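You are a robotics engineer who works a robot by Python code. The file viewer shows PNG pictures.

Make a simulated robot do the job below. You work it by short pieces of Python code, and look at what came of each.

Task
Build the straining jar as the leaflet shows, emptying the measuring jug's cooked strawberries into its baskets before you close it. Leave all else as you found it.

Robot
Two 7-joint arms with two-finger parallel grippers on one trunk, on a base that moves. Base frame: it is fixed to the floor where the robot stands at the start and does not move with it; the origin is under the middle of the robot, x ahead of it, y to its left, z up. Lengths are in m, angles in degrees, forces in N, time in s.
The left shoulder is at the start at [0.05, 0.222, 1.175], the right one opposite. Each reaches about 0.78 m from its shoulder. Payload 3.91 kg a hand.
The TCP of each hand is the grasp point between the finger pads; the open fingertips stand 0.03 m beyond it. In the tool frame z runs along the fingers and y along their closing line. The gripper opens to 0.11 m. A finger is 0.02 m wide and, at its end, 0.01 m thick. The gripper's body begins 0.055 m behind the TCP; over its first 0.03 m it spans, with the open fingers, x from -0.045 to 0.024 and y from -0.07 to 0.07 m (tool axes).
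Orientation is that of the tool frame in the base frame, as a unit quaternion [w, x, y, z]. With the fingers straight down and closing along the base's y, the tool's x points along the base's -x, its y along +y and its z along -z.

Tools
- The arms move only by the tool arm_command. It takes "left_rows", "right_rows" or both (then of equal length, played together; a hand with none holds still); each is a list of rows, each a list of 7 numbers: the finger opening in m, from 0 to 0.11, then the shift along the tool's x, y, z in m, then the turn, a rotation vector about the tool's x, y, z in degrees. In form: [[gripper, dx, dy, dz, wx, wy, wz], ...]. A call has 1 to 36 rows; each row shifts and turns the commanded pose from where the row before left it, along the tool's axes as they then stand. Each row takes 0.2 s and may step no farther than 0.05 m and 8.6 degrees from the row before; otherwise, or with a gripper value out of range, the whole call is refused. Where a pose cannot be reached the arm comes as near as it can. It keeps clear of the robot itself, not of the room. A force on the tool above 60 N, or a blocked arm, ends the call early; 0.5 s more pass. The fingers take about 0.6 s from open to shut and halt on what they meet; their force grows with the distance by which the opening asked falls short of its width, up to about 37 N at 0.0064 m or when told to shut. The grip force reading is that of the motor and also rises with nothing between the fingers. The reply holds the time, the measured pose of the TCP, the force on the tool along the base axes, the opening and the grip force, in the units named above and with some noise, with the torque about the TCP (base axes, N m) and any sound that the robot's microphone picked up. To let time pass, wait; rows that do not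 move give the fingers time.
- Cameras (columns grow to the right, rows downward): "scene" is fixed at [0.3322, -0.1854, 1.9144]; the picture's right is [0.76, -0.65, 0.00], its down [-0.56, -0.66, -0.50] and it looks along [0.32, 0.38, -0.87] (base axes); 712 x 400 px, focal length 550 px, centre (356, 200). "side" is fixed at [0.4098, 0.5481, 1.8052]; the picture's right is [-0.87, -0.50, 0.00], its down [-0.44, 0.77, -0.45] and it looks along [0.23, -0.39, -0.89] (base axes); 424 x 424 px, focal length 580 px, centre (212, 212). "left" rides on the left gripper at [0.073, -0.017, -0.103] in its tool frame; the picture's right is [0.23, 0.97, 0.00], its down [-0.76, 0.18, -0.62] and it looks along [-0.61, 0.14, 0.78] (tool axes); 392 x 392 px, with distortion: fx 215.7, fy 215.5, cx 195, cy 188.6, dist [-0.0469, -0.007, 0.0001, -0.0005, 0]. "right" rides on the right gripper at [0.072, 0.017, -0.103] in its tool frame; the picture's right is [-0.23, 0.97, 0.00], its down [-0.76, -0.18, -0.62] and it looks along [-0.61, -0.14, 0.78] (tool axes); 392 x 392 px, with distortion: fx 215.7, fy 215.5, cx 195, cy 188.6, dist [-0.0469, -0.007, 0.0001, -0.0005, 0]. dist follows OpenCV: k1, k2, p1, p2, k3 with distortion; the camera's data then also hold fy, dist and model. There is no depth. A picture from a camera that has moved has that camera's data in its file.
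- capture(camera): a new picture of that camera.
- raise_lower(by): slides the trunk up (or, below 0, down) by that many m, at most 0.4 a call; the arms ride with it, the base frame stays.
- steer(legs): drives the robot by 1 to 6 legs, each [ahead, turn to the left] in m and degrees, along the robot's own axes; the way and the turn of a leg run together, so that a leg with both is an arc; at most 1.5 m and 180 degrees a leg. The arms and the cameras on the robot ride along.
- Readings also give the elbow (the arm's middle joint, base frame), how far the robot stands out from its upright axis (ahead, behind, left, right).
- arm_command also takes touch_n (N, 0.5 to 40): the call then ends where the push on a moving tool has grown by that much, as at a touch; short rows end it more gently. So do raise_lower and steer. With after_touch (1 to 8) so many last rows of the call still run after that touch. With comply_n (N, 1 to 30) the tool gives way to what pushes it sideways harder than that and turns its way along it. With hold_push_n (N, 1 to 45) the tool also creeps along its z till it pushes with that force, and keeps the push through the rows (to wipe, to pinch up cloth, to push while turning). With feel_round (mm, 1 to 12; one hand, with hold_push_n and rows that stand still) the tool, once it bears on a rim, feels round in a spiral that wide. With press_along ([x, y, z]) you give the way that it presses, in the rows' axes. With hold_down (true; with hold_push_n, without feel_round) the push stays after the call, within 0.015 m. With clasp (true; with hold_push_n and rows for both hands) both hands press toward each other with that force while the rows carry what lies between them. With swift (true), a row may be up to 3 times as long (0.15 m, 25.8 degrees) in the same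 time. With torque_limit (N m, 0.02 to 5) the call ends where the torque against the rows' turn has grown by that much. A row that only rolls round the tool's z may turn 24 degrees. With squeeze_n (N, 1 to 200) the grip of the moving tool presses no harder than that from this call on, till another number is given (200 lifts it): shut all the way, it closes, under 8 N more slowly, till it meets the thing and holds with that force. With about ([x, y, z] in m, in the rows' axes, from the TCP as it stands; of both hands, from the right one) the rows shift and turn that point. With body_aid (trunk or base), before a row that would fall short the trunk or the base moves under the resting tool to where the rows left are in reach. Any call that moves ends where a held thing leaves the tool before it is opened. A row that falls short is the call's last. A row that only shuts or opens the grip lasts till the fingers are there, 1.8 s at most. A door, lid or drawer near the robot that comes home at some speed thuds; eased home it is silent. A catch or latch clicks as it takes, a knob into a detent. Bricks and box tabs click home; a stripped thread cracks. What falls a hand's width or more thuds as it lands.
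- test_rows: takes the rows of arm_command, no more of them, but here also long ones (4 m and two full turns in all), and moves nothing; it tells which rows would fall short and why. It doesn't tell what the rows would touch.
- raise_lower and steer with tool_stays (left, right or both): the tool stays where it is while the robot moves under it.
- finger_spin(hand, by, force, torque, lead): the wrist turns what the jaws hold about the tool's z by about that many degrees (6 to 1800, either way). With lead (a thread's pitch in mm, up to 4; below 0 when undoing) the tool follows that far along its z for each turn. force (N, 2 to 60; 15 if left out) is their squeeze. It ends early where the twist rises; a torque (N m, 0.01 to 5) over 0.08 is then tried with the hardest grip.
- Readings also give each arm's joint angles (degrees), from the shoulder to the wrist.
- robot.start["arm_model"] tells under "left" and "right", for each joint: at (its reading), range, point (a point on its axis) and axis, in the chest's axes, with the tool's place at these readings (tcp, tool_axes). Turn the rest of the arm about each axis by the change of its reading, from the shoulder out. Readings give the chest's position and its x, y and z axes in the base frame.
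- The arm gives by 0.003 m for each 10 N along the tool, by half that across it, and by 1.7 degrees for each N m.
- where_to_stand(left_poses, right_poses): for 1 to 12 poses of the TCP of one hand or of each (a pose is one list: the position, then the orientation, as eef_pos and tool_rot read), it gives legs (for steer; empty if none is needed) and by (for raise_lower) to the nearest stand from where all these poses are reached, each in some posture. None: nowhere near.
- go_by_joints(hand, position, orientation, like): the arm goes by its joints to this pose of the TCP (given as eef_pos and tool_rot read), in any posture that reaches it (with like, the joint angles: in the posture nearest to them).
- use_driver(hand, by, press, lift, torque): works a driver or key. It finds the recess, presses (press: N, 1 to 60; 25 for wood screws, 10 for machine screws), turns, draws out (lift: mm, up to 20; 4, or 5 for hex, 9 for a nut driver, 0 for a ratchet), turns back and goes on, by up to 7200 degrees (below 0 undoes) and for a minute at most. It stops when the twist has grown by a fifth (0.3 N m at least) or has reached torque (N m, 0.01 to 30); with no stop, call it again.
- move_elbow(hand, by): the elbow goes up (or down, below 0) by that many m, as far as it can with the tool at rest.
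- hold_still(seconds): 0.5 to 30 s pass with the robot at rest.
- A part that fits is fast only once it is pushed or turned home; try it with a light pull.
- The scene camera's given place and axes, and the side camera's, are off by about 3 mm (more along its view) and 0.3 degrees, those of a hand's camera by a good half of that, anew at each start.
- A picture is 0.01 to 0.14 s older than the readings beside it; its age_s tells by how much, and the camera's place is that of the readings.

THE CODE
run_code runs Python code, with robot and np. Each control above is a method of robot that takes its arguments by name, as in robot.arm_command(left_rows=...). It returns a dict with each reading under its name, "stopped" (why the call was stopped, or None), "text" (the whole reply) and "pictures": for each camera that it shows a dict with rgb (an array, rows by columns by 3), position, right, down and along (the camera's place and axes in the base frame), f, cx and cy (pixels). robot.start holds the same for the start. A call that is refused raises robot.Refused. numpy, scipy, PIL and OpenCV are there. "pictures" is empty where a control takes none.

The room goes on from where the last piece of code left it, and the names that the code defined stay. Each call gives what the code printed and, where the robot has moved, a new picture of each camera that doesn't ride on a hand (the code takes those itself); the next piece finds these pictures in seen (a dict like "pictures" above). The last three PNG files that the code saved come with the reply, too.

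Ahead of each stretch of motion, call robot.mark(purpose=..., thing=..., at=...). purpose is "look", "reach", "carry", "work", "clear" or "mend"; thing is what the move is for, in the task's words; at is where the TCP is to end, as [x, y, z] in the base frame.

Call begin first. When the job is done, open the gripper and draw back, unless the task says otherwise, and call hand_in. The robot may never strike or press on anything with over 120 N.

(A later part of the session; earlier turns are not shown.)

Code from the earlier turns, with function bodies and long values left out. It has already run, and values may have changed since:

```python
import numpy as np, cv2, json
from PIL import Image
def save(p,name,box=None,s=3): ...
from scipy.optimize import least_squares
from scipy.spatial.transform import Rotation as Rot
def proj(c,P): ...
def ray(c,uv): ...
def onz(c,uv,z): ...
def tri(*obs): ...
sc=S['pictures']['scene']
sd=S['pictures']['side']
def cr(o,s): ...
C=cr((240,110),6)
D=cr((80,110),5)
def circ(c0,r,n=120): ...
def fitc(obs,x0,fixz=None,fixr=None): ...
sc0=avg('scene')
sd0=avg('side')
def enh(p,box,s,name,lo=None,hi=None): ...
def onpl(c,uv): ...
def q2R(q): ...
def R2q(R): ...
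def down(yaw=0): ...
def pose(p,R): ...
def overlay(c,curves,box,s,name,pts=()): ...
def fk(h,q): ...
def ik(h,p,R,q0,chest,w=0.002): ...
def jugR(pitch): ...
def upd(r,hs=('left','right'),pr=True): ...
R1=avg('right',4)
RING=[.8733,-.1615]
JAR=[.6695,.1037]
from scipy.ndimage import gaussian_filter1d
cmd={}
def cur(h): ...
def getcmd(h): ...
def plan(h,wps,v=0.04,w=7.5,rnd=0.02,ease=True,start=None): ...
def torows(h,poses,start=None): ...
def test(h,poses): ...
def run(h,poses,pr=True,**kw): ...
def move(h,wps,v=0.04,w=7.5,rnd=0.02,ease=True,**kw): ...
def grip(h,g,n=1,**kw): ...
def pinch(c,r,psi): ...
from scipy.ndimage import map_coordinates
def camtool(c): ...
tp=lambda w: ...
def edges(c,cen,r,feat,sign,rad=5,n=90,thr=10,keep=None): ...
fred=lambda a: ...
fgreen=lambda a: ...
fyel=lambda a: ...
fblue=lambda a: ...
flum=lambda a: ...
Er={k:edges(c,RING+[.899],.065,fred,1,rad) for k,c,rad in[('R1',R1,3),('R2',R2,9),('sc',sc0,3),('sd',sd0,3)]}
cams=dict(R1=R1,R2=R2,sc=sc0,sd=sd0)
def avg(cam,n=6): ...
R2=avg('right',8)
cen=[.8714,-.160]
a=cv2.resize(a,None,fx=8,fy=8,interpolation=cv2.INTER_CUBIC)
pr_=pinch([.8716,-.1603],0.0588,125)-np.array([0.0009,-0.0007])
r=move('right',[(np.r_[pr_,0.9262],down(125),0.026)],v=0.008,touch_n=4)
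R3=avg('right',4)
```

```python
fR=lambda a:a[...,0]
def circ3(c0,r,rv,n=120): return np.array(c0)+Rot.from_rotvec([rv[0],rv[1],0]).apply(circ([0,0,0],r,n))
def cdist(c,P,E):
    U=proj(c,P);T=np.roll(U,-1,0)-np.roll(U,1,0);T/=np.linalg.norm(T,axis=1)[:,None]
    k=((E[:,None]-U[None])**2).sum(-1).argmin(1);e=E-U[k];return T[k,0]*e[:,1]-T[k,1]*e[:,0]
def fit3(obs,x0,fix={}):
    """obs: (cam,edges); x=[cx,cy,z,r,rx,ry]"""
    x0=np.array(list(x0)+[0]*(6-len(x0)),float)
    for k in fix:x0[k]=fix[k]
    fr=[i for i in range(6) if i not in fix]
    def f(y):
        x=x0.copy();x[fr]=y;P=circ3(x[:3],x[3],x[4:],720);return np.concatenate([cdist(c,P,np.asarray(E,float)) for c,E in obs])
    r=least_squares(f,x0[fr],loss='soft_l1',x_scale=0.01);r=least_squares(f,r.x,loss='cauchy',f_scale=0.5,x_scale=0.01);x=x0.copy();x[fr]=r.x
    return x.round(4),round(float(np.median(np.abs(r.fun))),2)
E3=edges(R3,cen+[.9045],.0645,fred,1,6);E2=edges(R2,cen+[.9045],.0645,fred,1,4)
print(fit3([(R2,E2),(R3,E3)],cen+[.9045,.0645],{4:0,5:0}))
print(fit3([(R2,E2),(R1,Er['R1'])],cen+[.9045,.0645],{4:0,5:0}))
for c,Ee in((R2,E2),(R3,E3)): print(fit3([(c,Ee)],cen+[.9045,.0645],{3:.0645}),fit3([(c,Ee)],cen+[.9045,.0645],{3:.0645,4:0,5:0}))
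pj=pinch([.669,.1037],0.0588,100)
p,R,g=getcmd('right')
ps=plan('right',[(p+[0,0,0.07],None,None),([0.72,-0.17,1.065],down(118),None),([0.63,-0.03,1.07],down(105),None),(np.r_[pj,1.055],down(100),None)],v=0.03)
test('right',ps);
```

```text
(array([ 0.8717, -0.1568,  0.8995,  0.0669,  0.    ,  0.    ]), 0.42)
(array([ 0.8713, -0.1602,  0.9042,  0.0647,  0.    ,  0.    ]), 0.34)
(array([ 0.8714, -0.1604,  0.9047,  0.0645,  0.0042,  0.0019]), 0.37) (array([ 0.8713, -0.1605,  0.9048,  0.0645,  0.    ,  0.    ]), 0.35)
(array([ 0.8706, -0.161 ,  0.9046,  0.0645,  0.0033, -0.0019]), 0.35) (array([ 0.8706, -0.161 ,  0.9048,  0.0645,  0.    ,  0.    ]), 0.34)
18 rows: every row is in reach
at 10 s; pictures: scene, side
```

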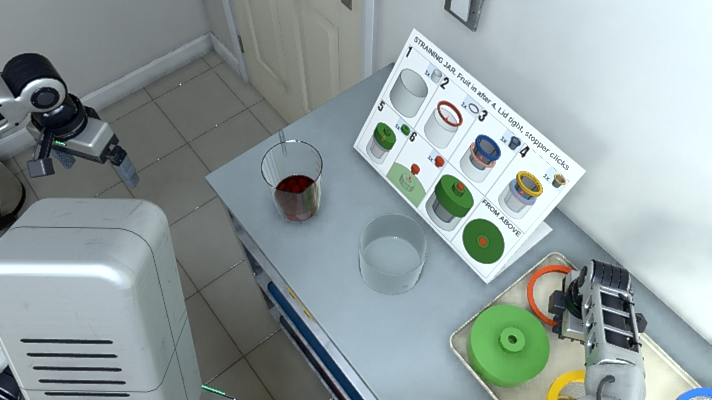

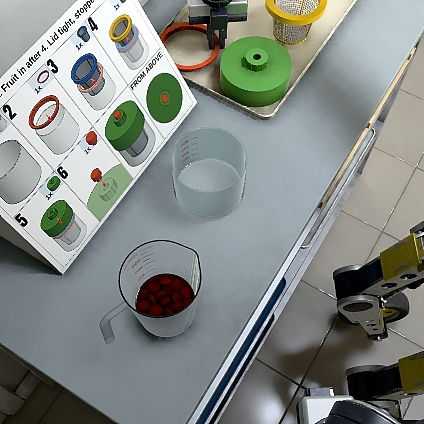

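```python
robot.mark(purpose='carry',thing='red ring onto the jar rim',at=[float(pj[0]),float(pj[1]),1.022])
run('right',ps)
R4=avg('right',6);sd4=avg('side',6);sc4=avg('scene',6)
def held(c,loc): return c['tcp'][0]+c['tcp'][1].apply(loc)
ringloc=R3['tcp'][1].inv().apply(np.array([.8706,-.161,.9047])-R3['tcp'][0]);print(ringloc)
c0=held(R4,ringloc);E4=edges(R4,c0,.0645,fred,1,8);x,e=fit3([(R4,E4)],list(c0)+[.0645],{3:.0645});print(c0,x,e)
overlay(R4,[circ3(x[:3],x[3],x[4:]),circ(JAR+[.993],.0626)],(0,0,392,260),4,'a.png')
enh(R4,(10,60,230,240),7,'b.png',100,230)
```

```text
t 14.4 stopped: None
right [0.6114, 0.0944, 1.0574] [-0.001, 0.765, -0.644, 0.0] F [-0.3, 0.6, 0.5] T [0.0, 0.04, -0.01] w 0.0102 22.5 q [-51.5, 146.6, 55.3, 106.9, 118.1, -72.0, -9.3] el [0.5977, -0.1823, 1.3281]
   right joints allow a turn about the tool's z of [180.0, -160.0]
   err mm [0.3 0.9 2.4] deg [ 0.09 -0.07 -0.18] chest [0.1803, -0.0004, 1.1747]
[ 0.00068827 -0.05776003  0.02410198]
[0.66846267 0.10360645 1.03338556] [ 6.6730e-01  1.0490e-01  1.0325e+00  6.4500e-02 -3.0000e-04 -1.7300e-02] 0.3
at 14 s; pictures: scene, side, a.png, b.png
```

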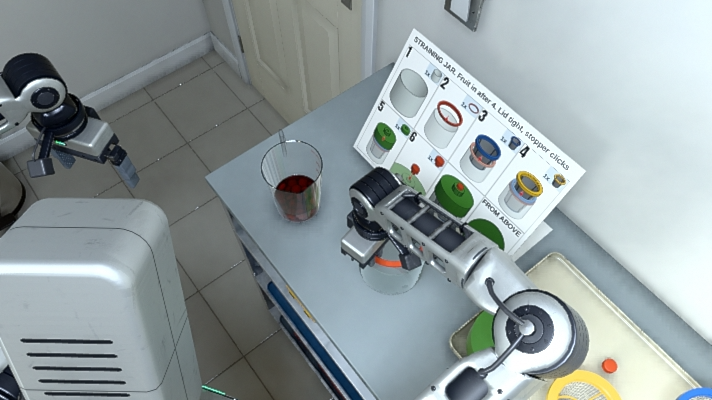

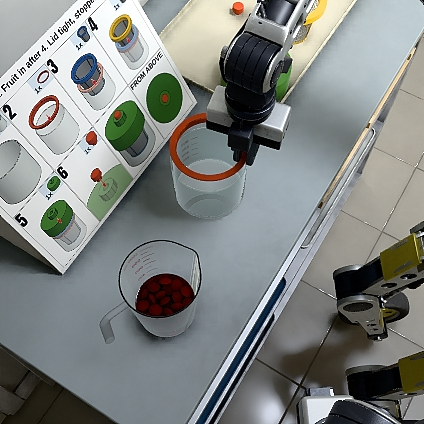

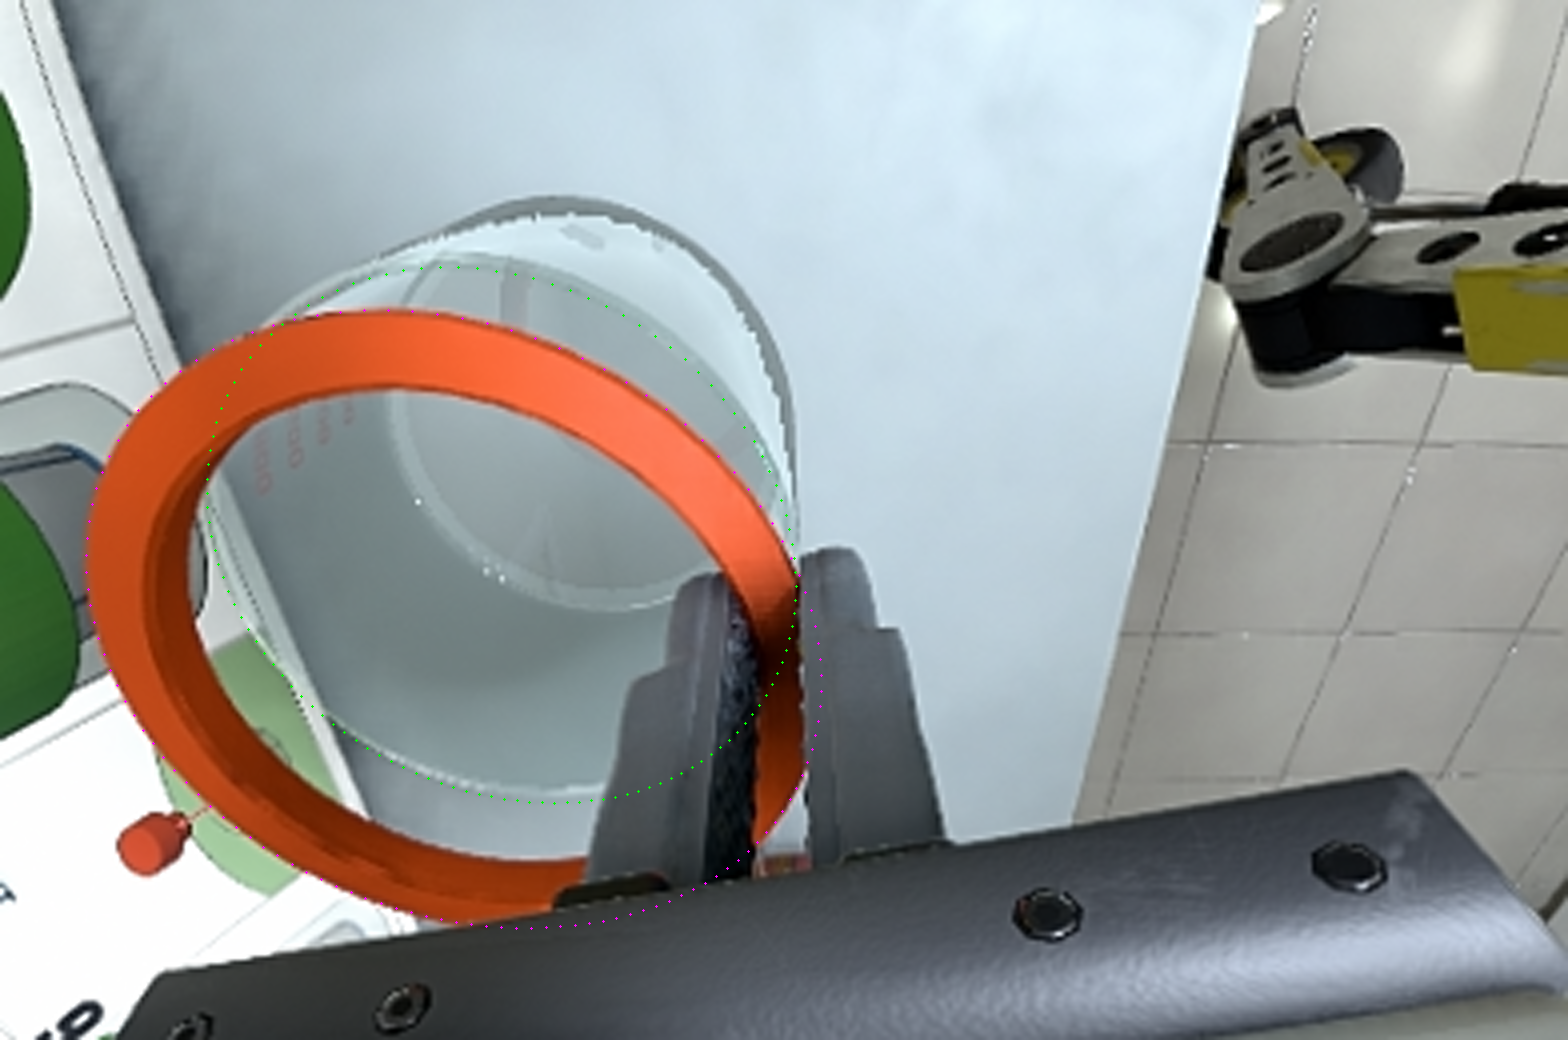

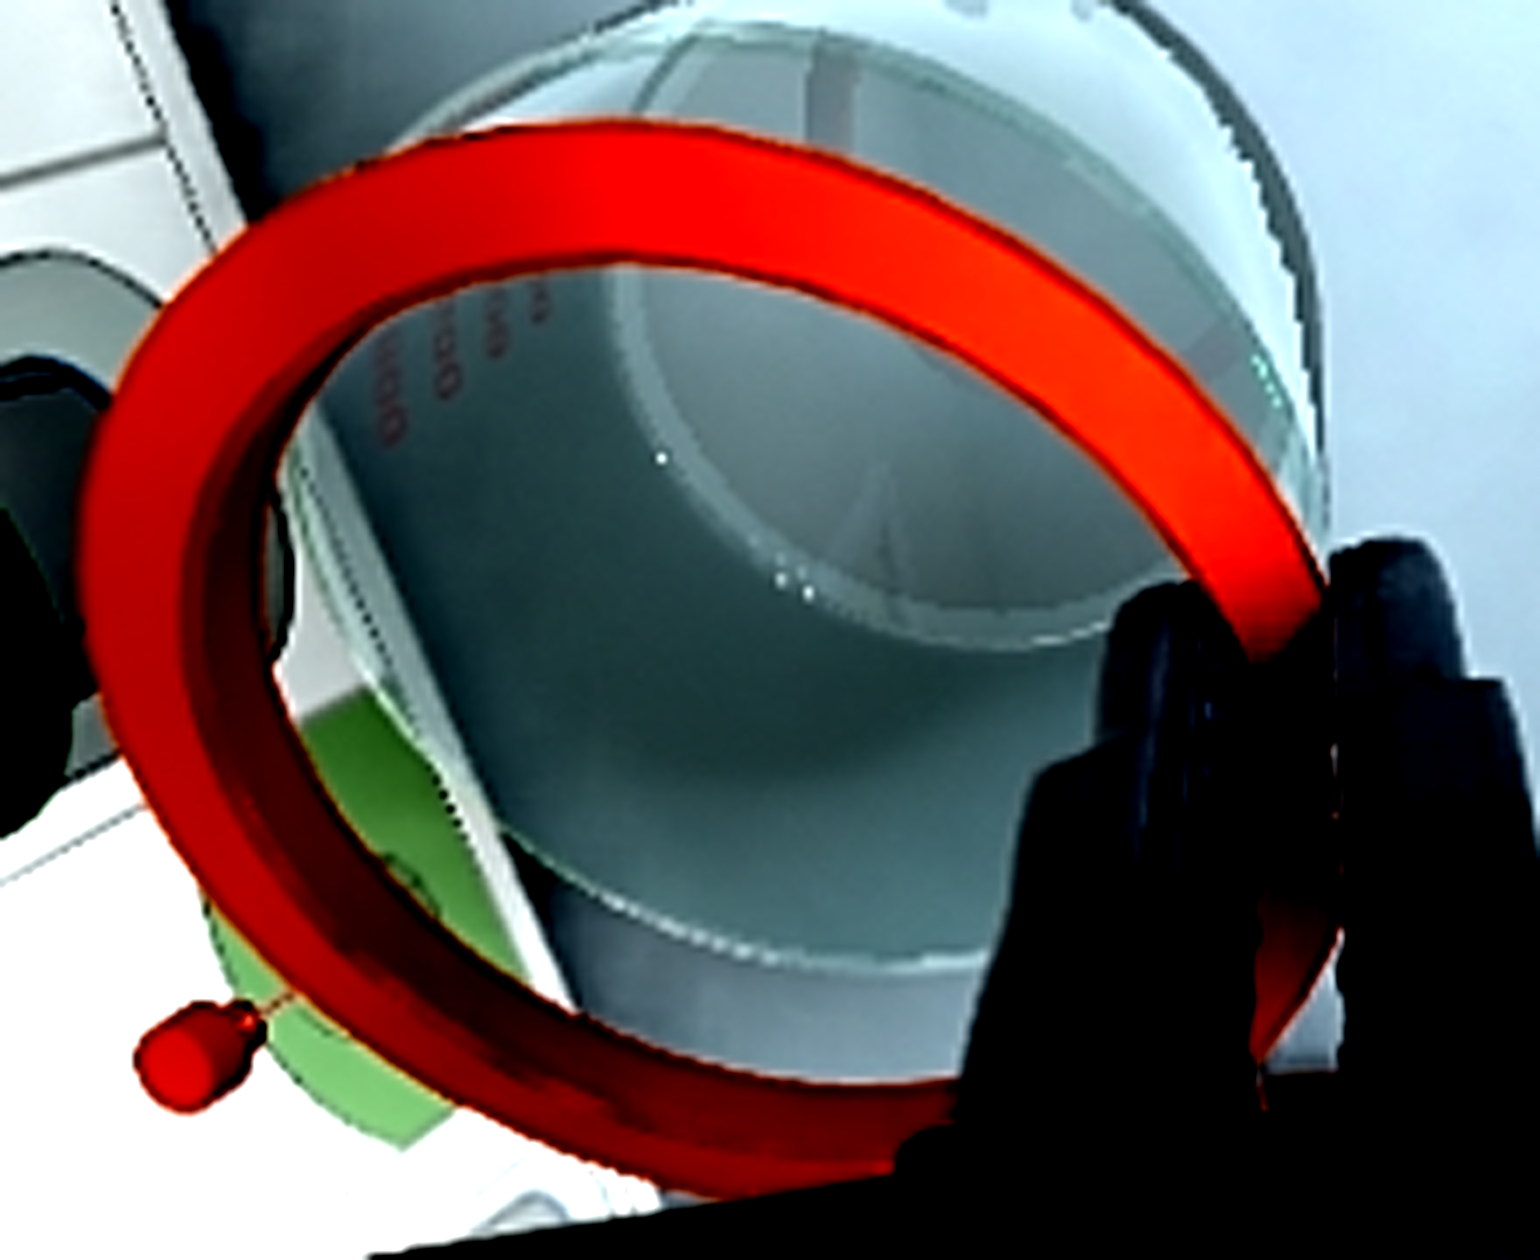

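```python
J=cr((10,60),7);K=cr((280,70),9)
j4=np.array([J(*p) for p in [(740,30),(850,45),(960,90),(1070,157),(1165,245),(1265,378),(1305,490),(950,962),(850,965),(740,948),(620,905),(520,843),(395,715),(325,595),(295,500),(620,42),(520,75)]])
j1=np.array([K(*p) for p in [(960,352),(830,378),(740,413),(648,468),(530,560),(425,680),(917,1053)]])
print(fit3([(R4,j4),(R1,j1)],JAR+[.993,.0626],{4:0,5:0}))
for z in(.990,.993,.996): print(fit3([(R4,j4)],JAR+[.993,.0626],{4:0,5:0,2:z}))
Es=edges(sd4,c0,.0645,fred,1,4);print('ring by side',fit3([(sd4,Es)],list(c0)+[.0645],{2:1.031,4:0,5:0}))
js=np.array([D(*p) for p in [(640,86),(540,115),(475,185),(460,250),(495,345),(560,392),(650,412),(740,390),(805,335),(836,250),(805,165),(730,104)]])
jc=np.array([C(*p) for p in [(915,620),(800,655),(735,730),(720,810),(760,915),(850,975),(940,992),(1040,955),(1105,880),(1120,800),(1090,705),(1010,640)]])
for z in(.990,.993,.996): print('jar by side',fit3([(sd,js)],JAR+[.993,.0626],{4:0,5:0,2:z})[0][:4],'scene',fit3([(sc,jc)],JAR+[.993,.0626],{4:0,5:0,2:z})[0][:4])
print(fit3([(R4,E4)],list(c0)+[.0645],{2:c0[2],4:0,5:0}))
np.set_printoptions(suppress=True)
```

```text
(array([0.6717, 0.1034, 0.9886, 0.0633, 0.    , 0.    ]), 0.27)
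(array([0.6709, 0.1029, 0.99  , 0.0629, 0.    , 0.    ]), 0.34)
(array([0.6698, 0.1015, 0.993 , 0.0618, 0.    , 0.    ]), 0.34)
(array([0.6686, 0.1   , 0.996 , 0.0607, 0.    , 0.    ]), 0.34)
ring by side (array([0.6683, 0.1047, 1.031 , 0.0648, 0.    , 0.    ]), 0.27)
jar by side [0.6697 0.1037 0.99   0.0626] scene [0.6692 0.1038 0.99   0.0625]
jar by side [0.6687 0.1053 0.993  0.0623] scene [0.6681 0.1028 0.993  0.0623]
jar by side [0.6678 0.107  0.996  0.0621] scene [0.6671 0.1019 0.996  0.0621]
(array([0.6672, 0.1045, 1.0334, 0.0645, 0.    , 0.    ]), 0.4)
at 14 s; pictures: none, as the robot has not moved
```

```python
p,R,g=getcmd('right');d=np.array([0.0026,-0.0013,0])
ps=plan('right',[(p+d+[0,0,-0.02],None,None),(p+d+[0,0,-0.028],None,None)],v=0.005,ease=False)
ps+=plan('right',[(p+d+[0,0,-0.046],None,None)],v=0.002,ease=False,start=ps[-1])
r=run('right',ps,touch_n=2.5)
R5=avg('right',6);sd5=avg('side',4)
c0=held(R5,ringloc);E5=edges(R5,c0,.0645,fred,1,8);x,e=fit3([(R5,E5)],list(c0)+[.0645],{3:.0645});print(c0,x,e)
save(R5,'a.png',(0,0,392,260),4);save(sd5,'b.png',(160,110,260,230),8)
```

```text
t 17.0 stopped: stopped in row 11 (right hand): the force on the tool changed by as much as was asked; the commanded pose now lies on the row's line, as far along as the tool got
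right [0.6149, 0.0921, 1.0225] [-0.001, 0.765, -0.644, 0.0] F [0.3, 0.1, 0.0] T [0.0, 0.02, -0.01] w 0.0102 22.6 q [-54.7, 146.9, 52.7, 107.7, 114.6, -67.7, -8.6] el [0.6021, -0.1774, 1.3121]
   right joints allow a turn about the tool's z of [180.0, -160.0]
   stopped in row 11 (right hand) the force on the tool changed by as much as was asked; the commanded pose now lies on the row's line, as far along as the tool got
   err mm [ 1.2 -0.1 13.5] deg [ 0.09 -0.07 -0.18] chest [0.1803, -0.0003, 1.1746]
[0.67196267 0.10130645 0.99848556] [ 0.6722  0.1035  0.9975  0.0645  0.0041 -0.0226] 0.2
at 17 s; pictures: scene, side, a.png, b.png
```

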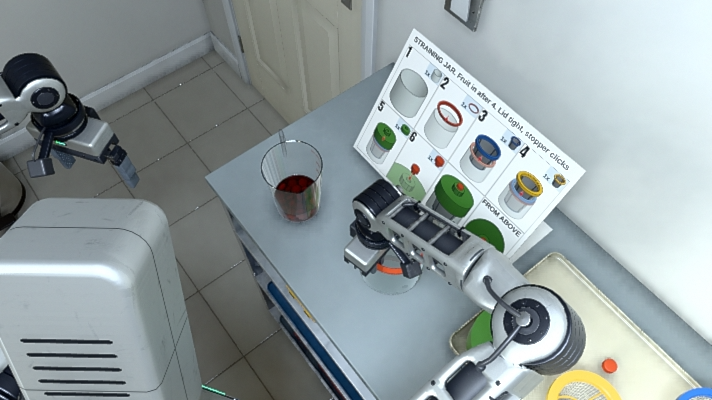

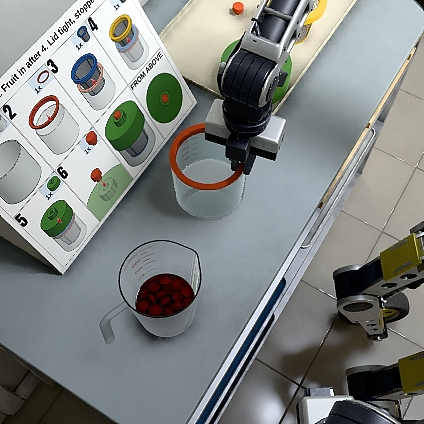

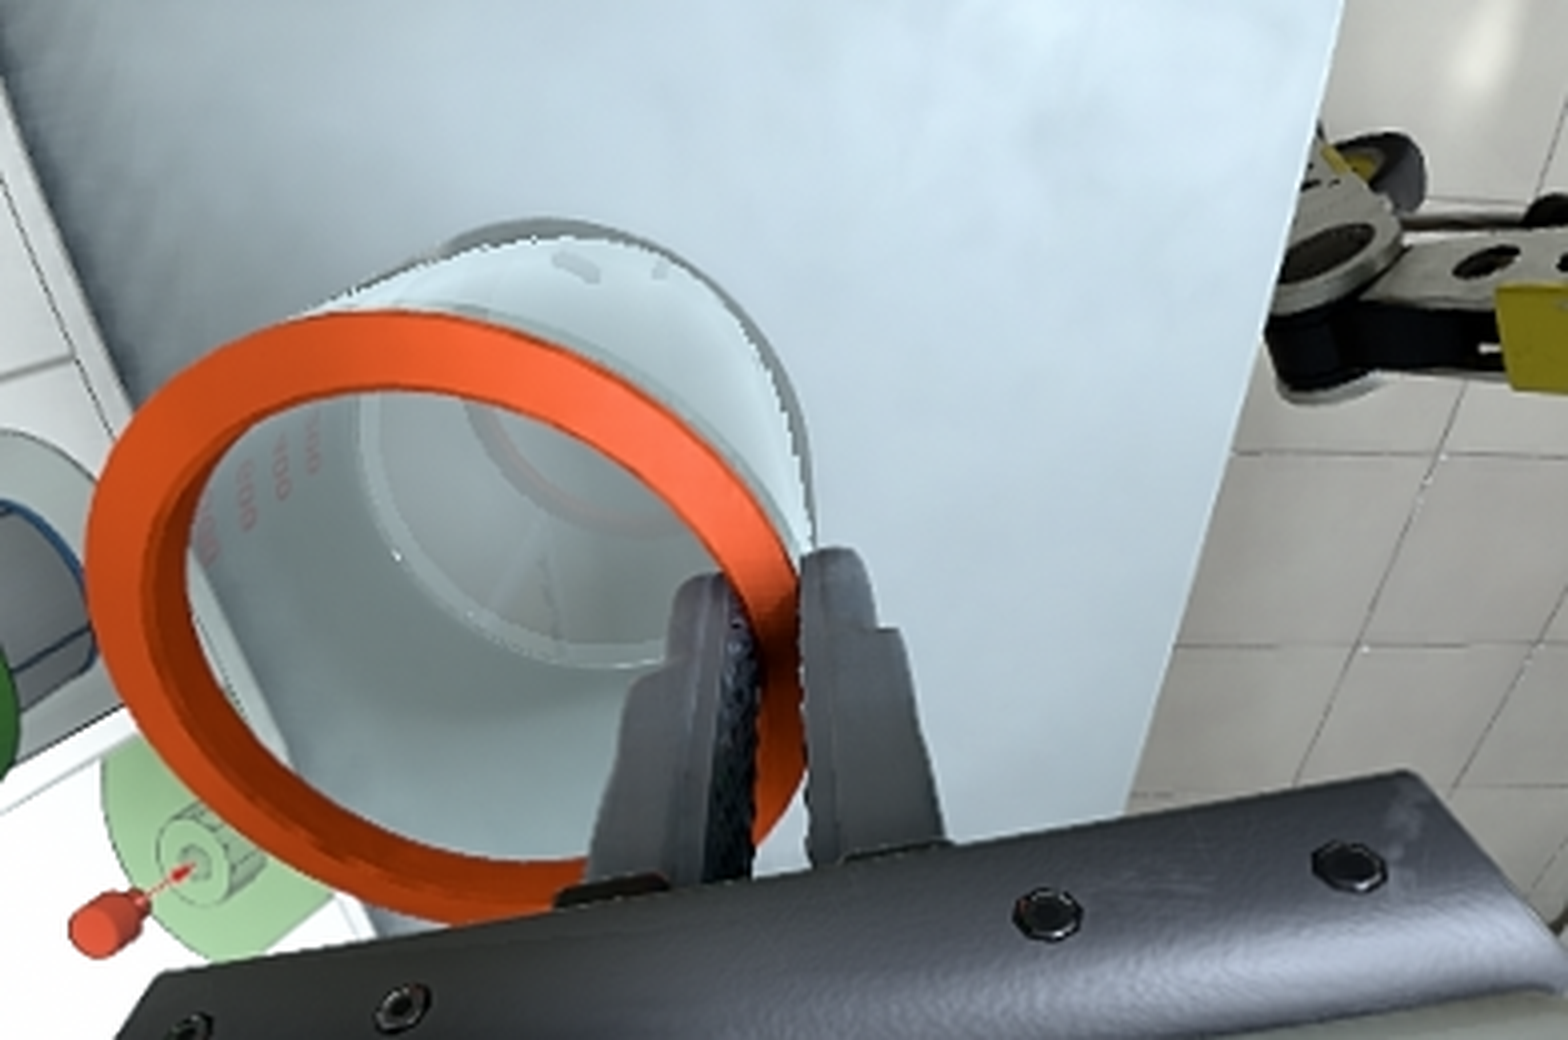

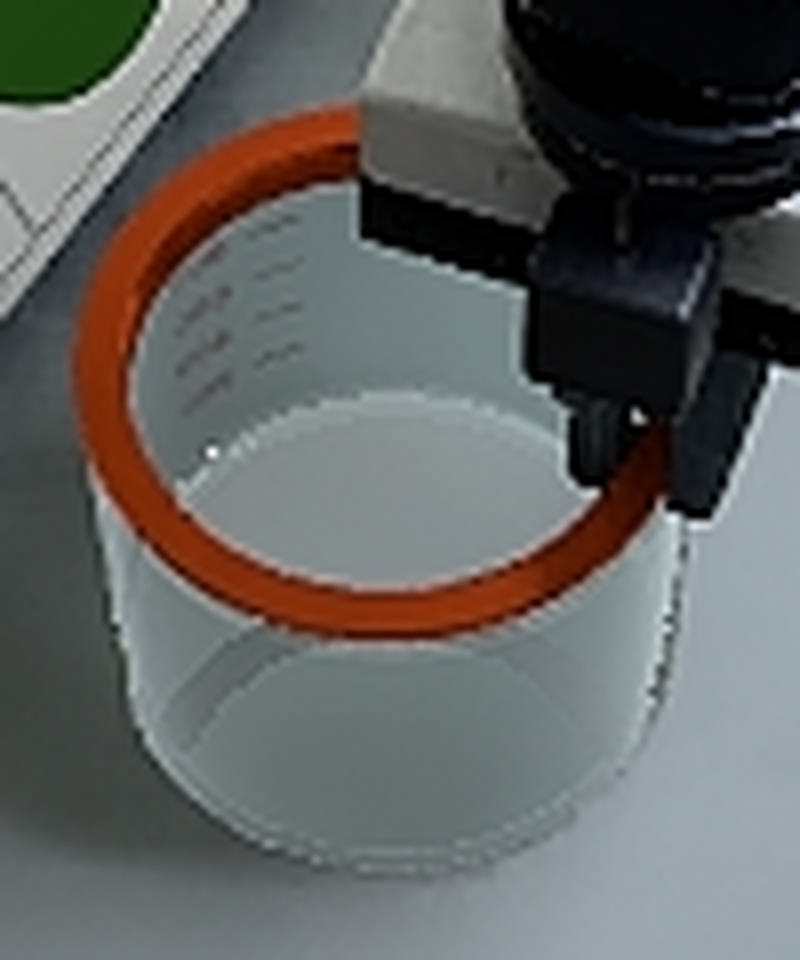

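```python
p,R,g=getcmd('right')
robot.mark(purpose='clear',thing='red ring',at=[float(p[0]),float(p[1]),1.07])
grip('right',0.028)
R6=avg('right',6);sd6=avg('side',6)
c0=np.array([.6708,.103,.994]);E6=edges(R6,c0,.0645,fred,1,8);x,e=fit3([(R6,E6)],list(c0)+[.0645],{3:.0645});print(x,e)
print(fit3([(sd6,edges(sd6,c0,.0645,fred,1,3))],list(c0)+[.0645],{2:.993,4:0,5:0}))
save(R6,'a.png',(0,0,392,260),4);save(sd6,'b.png',(160,110,260,230),8)
```

```text
t 17.5 stopped: None
right [0.6145, 0.0914, 1.0216] [-0.001, 0.765, -0.644, 0.0] F [0.1, 0.1, -0.2] T [-0.04, -0.03, 0.0] w 0.0282 0.1 q [-54.7, 146.8, 52.6, 107.7, 114.6, -67.7, -8.7] el [0.6014, -0.1774, 1.3138]
   left_mean force [0.07, 0.14, 0.13]
   right_mean force [-0.08, 0.11, -0.12]
   right joints allow a turn about the tool's z of [180.0, -160.0]
   err mm [-0.4 -0.7 -0.9] deg [0. 0. 0.] chest [0.1803, -0.0003, 1.1747]
[ 0.6716  0.1019  0.995   0.0645  0.0086 -0.0659] 0.2
(array([0.6715, 0.1007, 0.993 , 0.0663, 0.    , 0.    ]), 0.34)
at 18 s; pictures: scene, side, a.png, b.png
```

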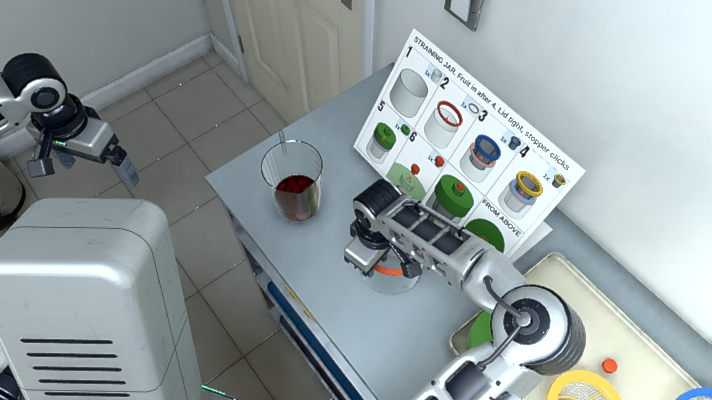

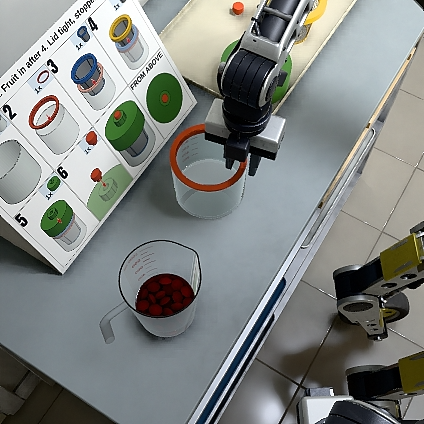

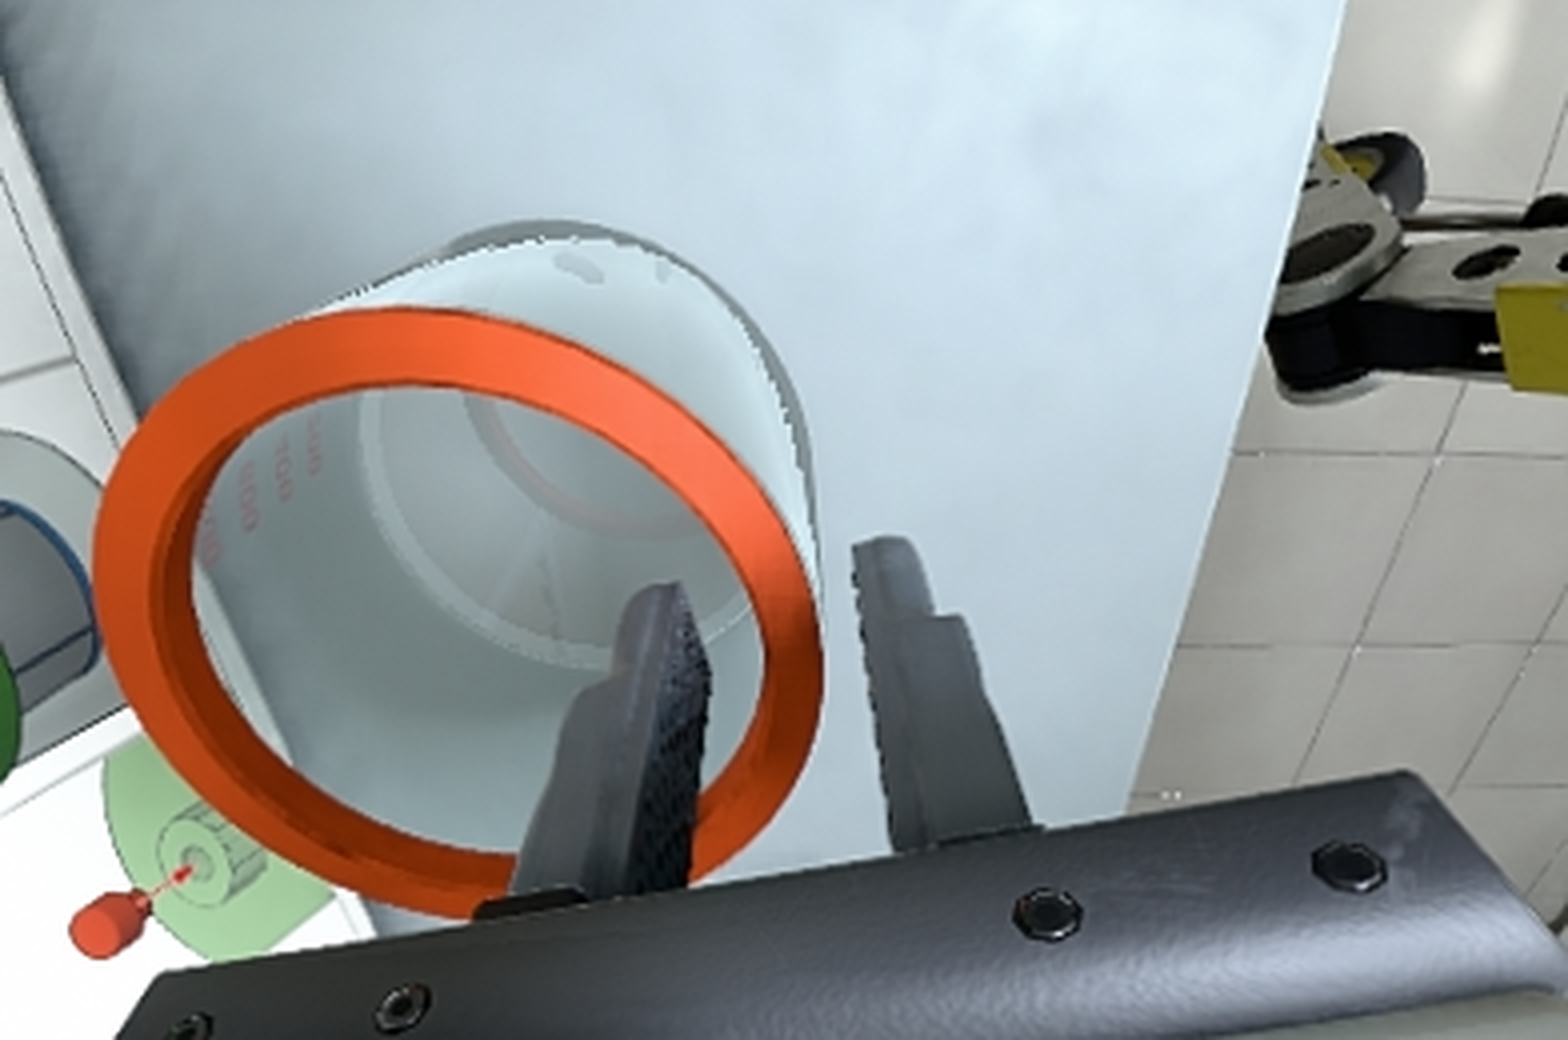

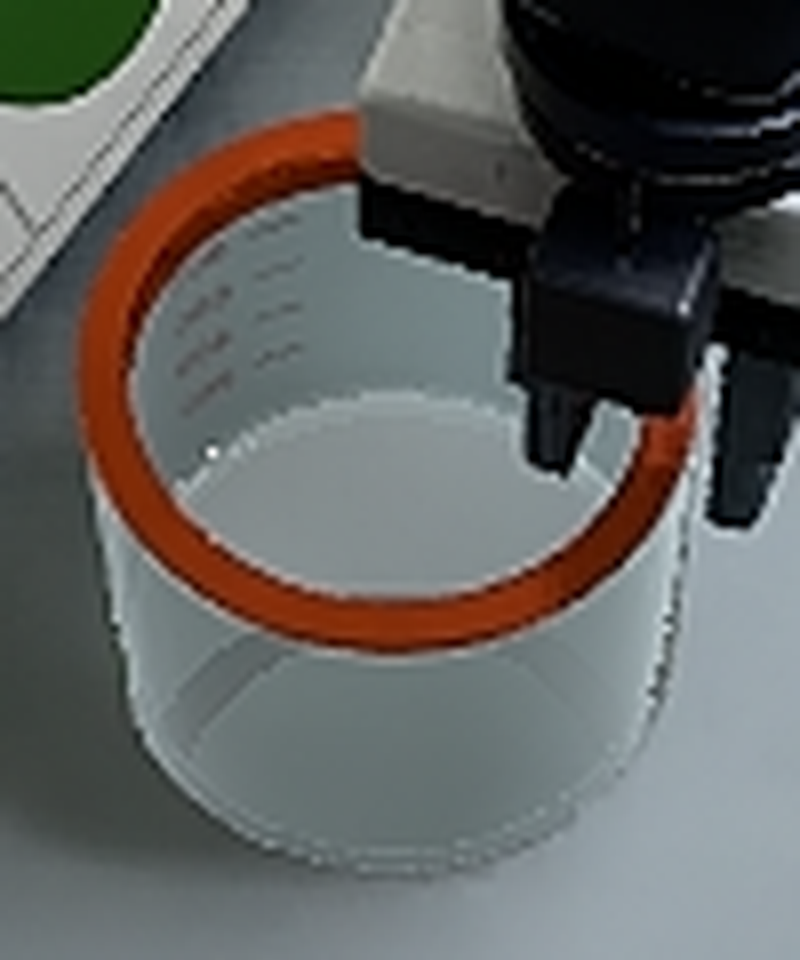

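```python
def sil_fit(views,x0,outer,inner,fix={}):
    """views: (cam,Eouter,Einner); outer/inner: lists of (r,dz); x=[cx,cy,z,rx,ry,dr_out,dr_in]"""
    x0=np.array(list(x0)+[0]*(7-len(x0)),float)
    for k in fix:x0[k]=fix[k]
    fr=[i for i in range(7) if i not in fix]
    def sd_(c,x,r,dz,E):
        Rr=Rot.from_rotvec([x[3],x[4],0]);P=x[:3]+Rr.apply(circ([0,0,dz],r,480));U=proj(c,P)
        s=np.sign(np.sum(U[:,0]*np.roll(U[:,1],-1)-U[:,1]*np.roll(U[:,0],-1)))
        return -s*cdist(c,P,E)
    def f(y):
        x=x0.copy();x[fr]=y;o=[]
        for c,Eo,Ei in views:
            if len(Eo):o.append(np.min([sd_(c,x,r+x[5],dz,Eo) for r,dz in outer],0))
            if len(Ei):o.append(np.max([sd_(c,x,r+x[6],dz,Ei) for r,dz in inner],0))
        return np.concatenate(o)
    r=least_squares(f,x0[fr],loss='soft_l1',x_scale=0.01);r=least_squares(f,r.x,loss='cauchy',f_scale=0.5,x_scale=0.01);x=x0.copy();x[fr]=r.x
    return x.round(4),round(float(np.median(np.abs(r.fun))),2)
def rv(c,c0,rad): return (c,edges(c,c0,.0645,fred,1,rad,n=180),edges(c,np.array(c0)-[0,0,.005],.0525,fred,-1,rad,n=180))
RO=[(.0645,0),(.0645,-.003)];RI=[(.053,0),(.053,-.01)]
print('R3',sil_fit([rv(R3,[.8706,-.161,.9047],8)],[.8706,-.161,.9047],RO,RI,{5:0}))
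for nm,a,b,c0 in(('4',R4,sd4,[.668,.104,1.033]),('5',R5,sd5,[.672,.103,.9975]),('6',R6,sd6,[.671,.103,.994])):
    print(nm,sil_fit([rv(a,c0,8)],c0,RO,RI,{5:0}),sil_fit([rv(a,c0,8),rv(b,c0,3)],c0,RO,RI))
d=np.clip(128+(R6['rgb']-R5['rgb'])*1.5,0,255);save(d,'a.png',(10,60,230,240),6)
```

```text
R3 (array([ 0.8705, -0.1606,  0.9044, -0.0136, -0.0034,  0.    ,  0.    ]), 0.43)
4 (array([ 0.6679,  0.1052,  1.032 , -0.0023,  0.0007,  0.    ,  0.0008]), 0.34) (array([ 0.6678,  0.1049,  1.0323, -0.0002,  0.002 , -0.0002,  0.0007]), 0.28)
5 (array([ 0.6726,  0.1037,  0.9974, -0.0051, -0.0025,  0.    ,  0.0008]), 0.31) (array([ 0.6722,  0.1032,  0.9982, -0.0052, -0.0035, -0.0004,  0.0005]), 0.27)
6 (array([ 0.6719,  0.1022,  0.995 ,  0.003 , -0.0547,  0.    ,  0.0008]), 0.3) (array([ 0.6719,  0.1023,  0.9946, -0.0001, -0.0484,  0.    ,  0.001 ]), 0.23)
at 18 s; pictures: a.png
```

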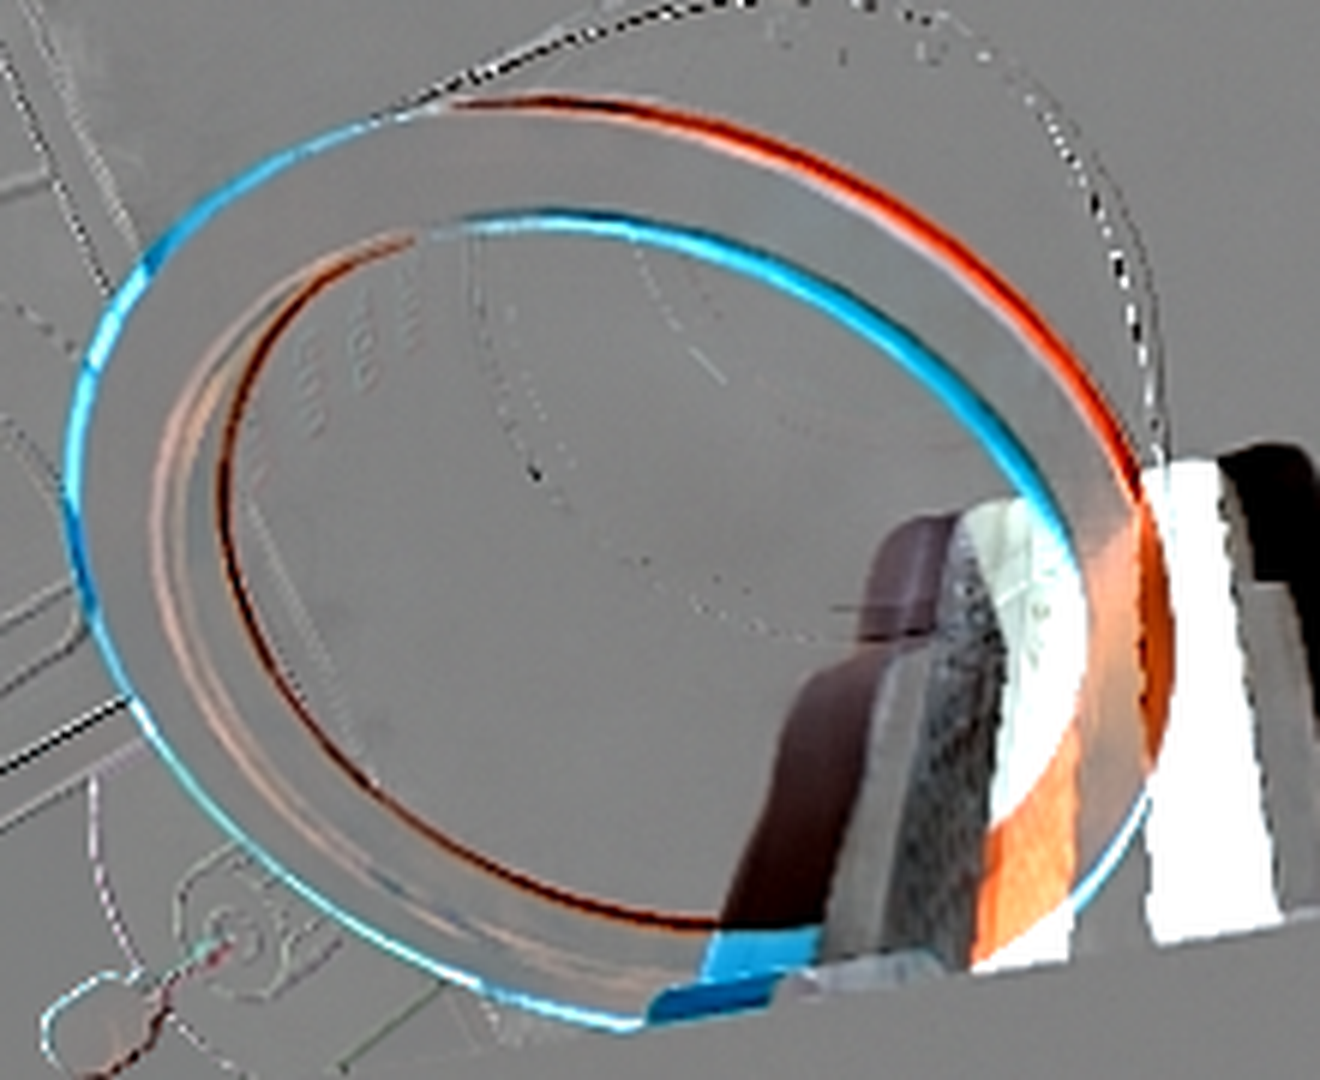

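```python
p,R=cur('right');cmd['right']=(p,R,0.028)
u=np.array([np.sin(np.radians(100)),-np.cos(np.radians(100)),0])
tgt=p-0.0112*u+[0,0,-0.006]
robot.mark(purpose='mend',thing='red ring, to seat it in the jar mouth',at=[float(v) for v in tgt])
ps=[(p-0.002*u+[0,0,-0.003],R,.028),(p-0.005*u+[0,0,-0.0055],R,.028),(p-0.0075*u+[0,0,-0.006],R,.028),(p-0.0095*u+[0,0,-0.006],R,.028),(tgt,R,.028)]
run('right',ps,touch_n=2.5)
R7=avg('right',6);sd7=avg('side',6);c0=[.670,.103,.992]
print(sil_fit([rv(R7,c0,8)],c0,RO,RI,{5:0}),sil_fit([rv(R7,c0,8),rv(sd7,c0,3)],c0,RO,RI))
save(R7,'a.png',(0,0,392,260),3);save(sd7,'b.png',(160,110,260,230),6)
```

```text
t 18.9 stopped: None
right [0.604, 0.0901, 1.0176] [-0.001, 0.766, -0.643, 0.001] F [0.4, 0.4, -0.1] T [0.02, -0.02, 0.01] w 0.0284 0.8 q [-54.4, 147.1, 52.3, 110.2, 113.8, -66.4, -6.2] el [0.6013, -0.1785, 1.3116]
   right joints allow a turn about the tool's z of [170.0, -170.0]
   err mm [0.5 0.6 2. ] deg [-0.07 -0.09  0.16] chest [0.1804, -0.0002, 1.1747]
(array([ 0.6705,  0.1028,  0.9922, -0.0015,  0.0034,  0.    ,  0.0009]), 0.31) (array([ 0.6703,  0.1027,  0.9923, -0.0016,  0.0039, -0.0002,  0.0008]), 0.23)
at 19 s; pictures: scene, side, a.png, b.png
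```

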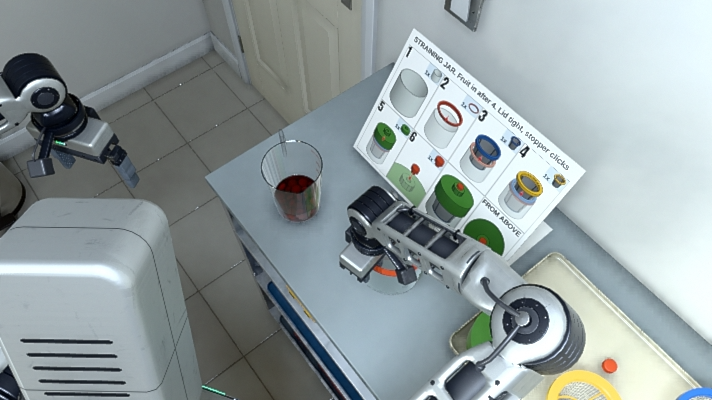

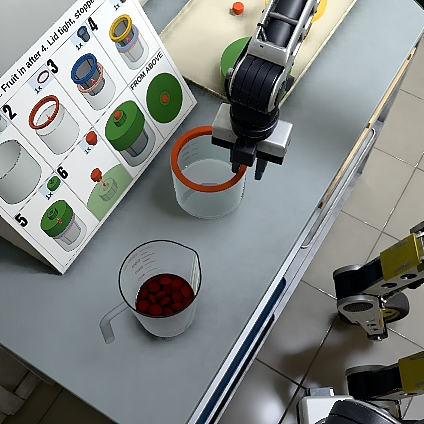

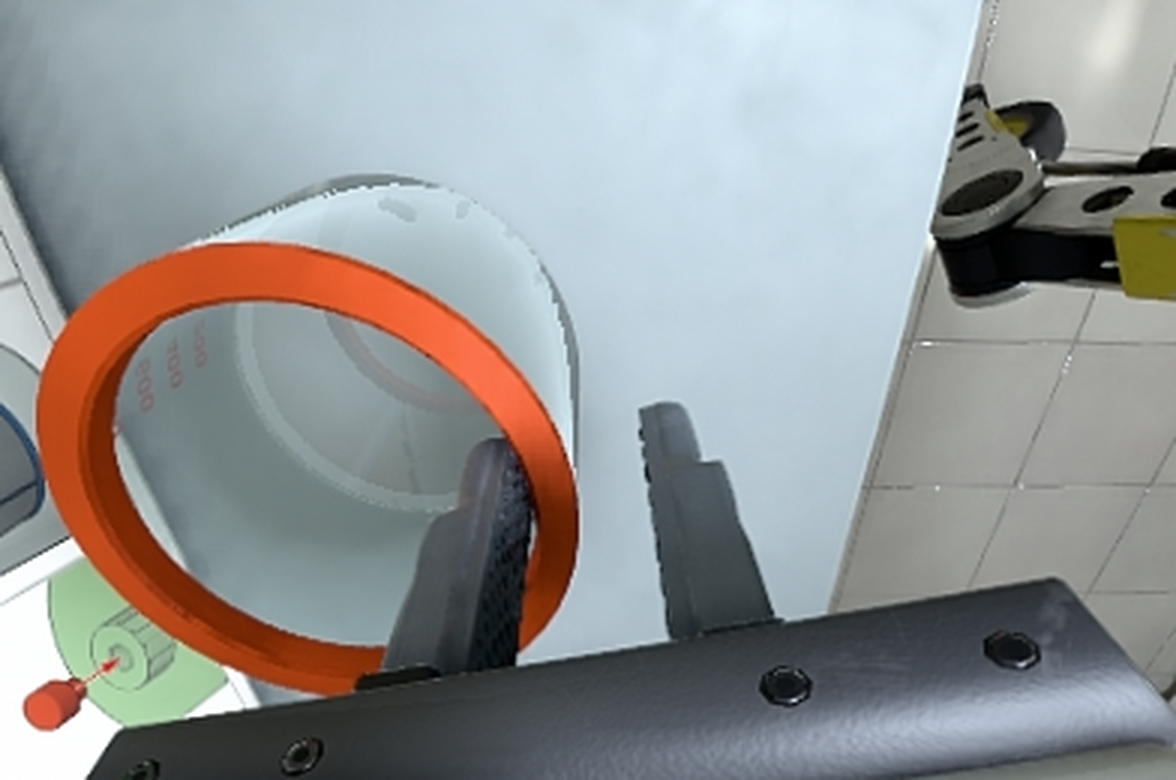

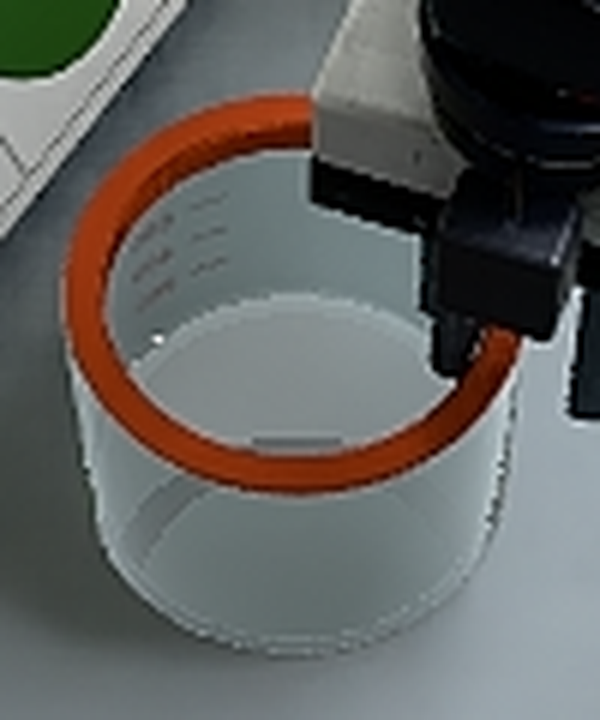

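```python
BLU=[.837,-.461];pb=pinch(BLU,0.056,60)
p,R,g=getcmd('right')
ps=plan('right',[(p+0.008*u+[0,0,0.05],None,None),([0.66,-0.12,1.095],down(82),0.036),(np.r_[pb,1.058],down(60),0.04)],rnd=0.015)
t=test('right',ps)
if 'every row' in t['text']:
    robot.mark(purpose='reach',thing='blue basket',at=[float(pb[0]),float(pb[1]),1.01])
    run('right',ps);R8=avg('right',6)
    overlay(R8,[circ(BLU+[.987],.063)],(0,0,392,260),4,'a.png')
```

```text
17 rows: every row is in reach
t 22.7 stopped: None
right [0.7869, -0.4332, 1.0625] [-0.002, -0.501, 0.865, 0.0] F [-0.1, -0.5, -0.3] T [0.04, -0.02, 0.02] w 0.0401 0.1 q [-24.4, 89.8, 42.3, 59.0, 80.2, -105.4, -61.3] el [0.511, -0.4082, 1.1823]
   right joints allow a turn about the tool's z of [230.0, -110.0]
   err mm [-1.6 -0.2  4.5] deg [-0.11  0.2   0.16] chest [0.1802, -0.0002, 1.175]
at 23 s; pictures: scene, side, a.png
```

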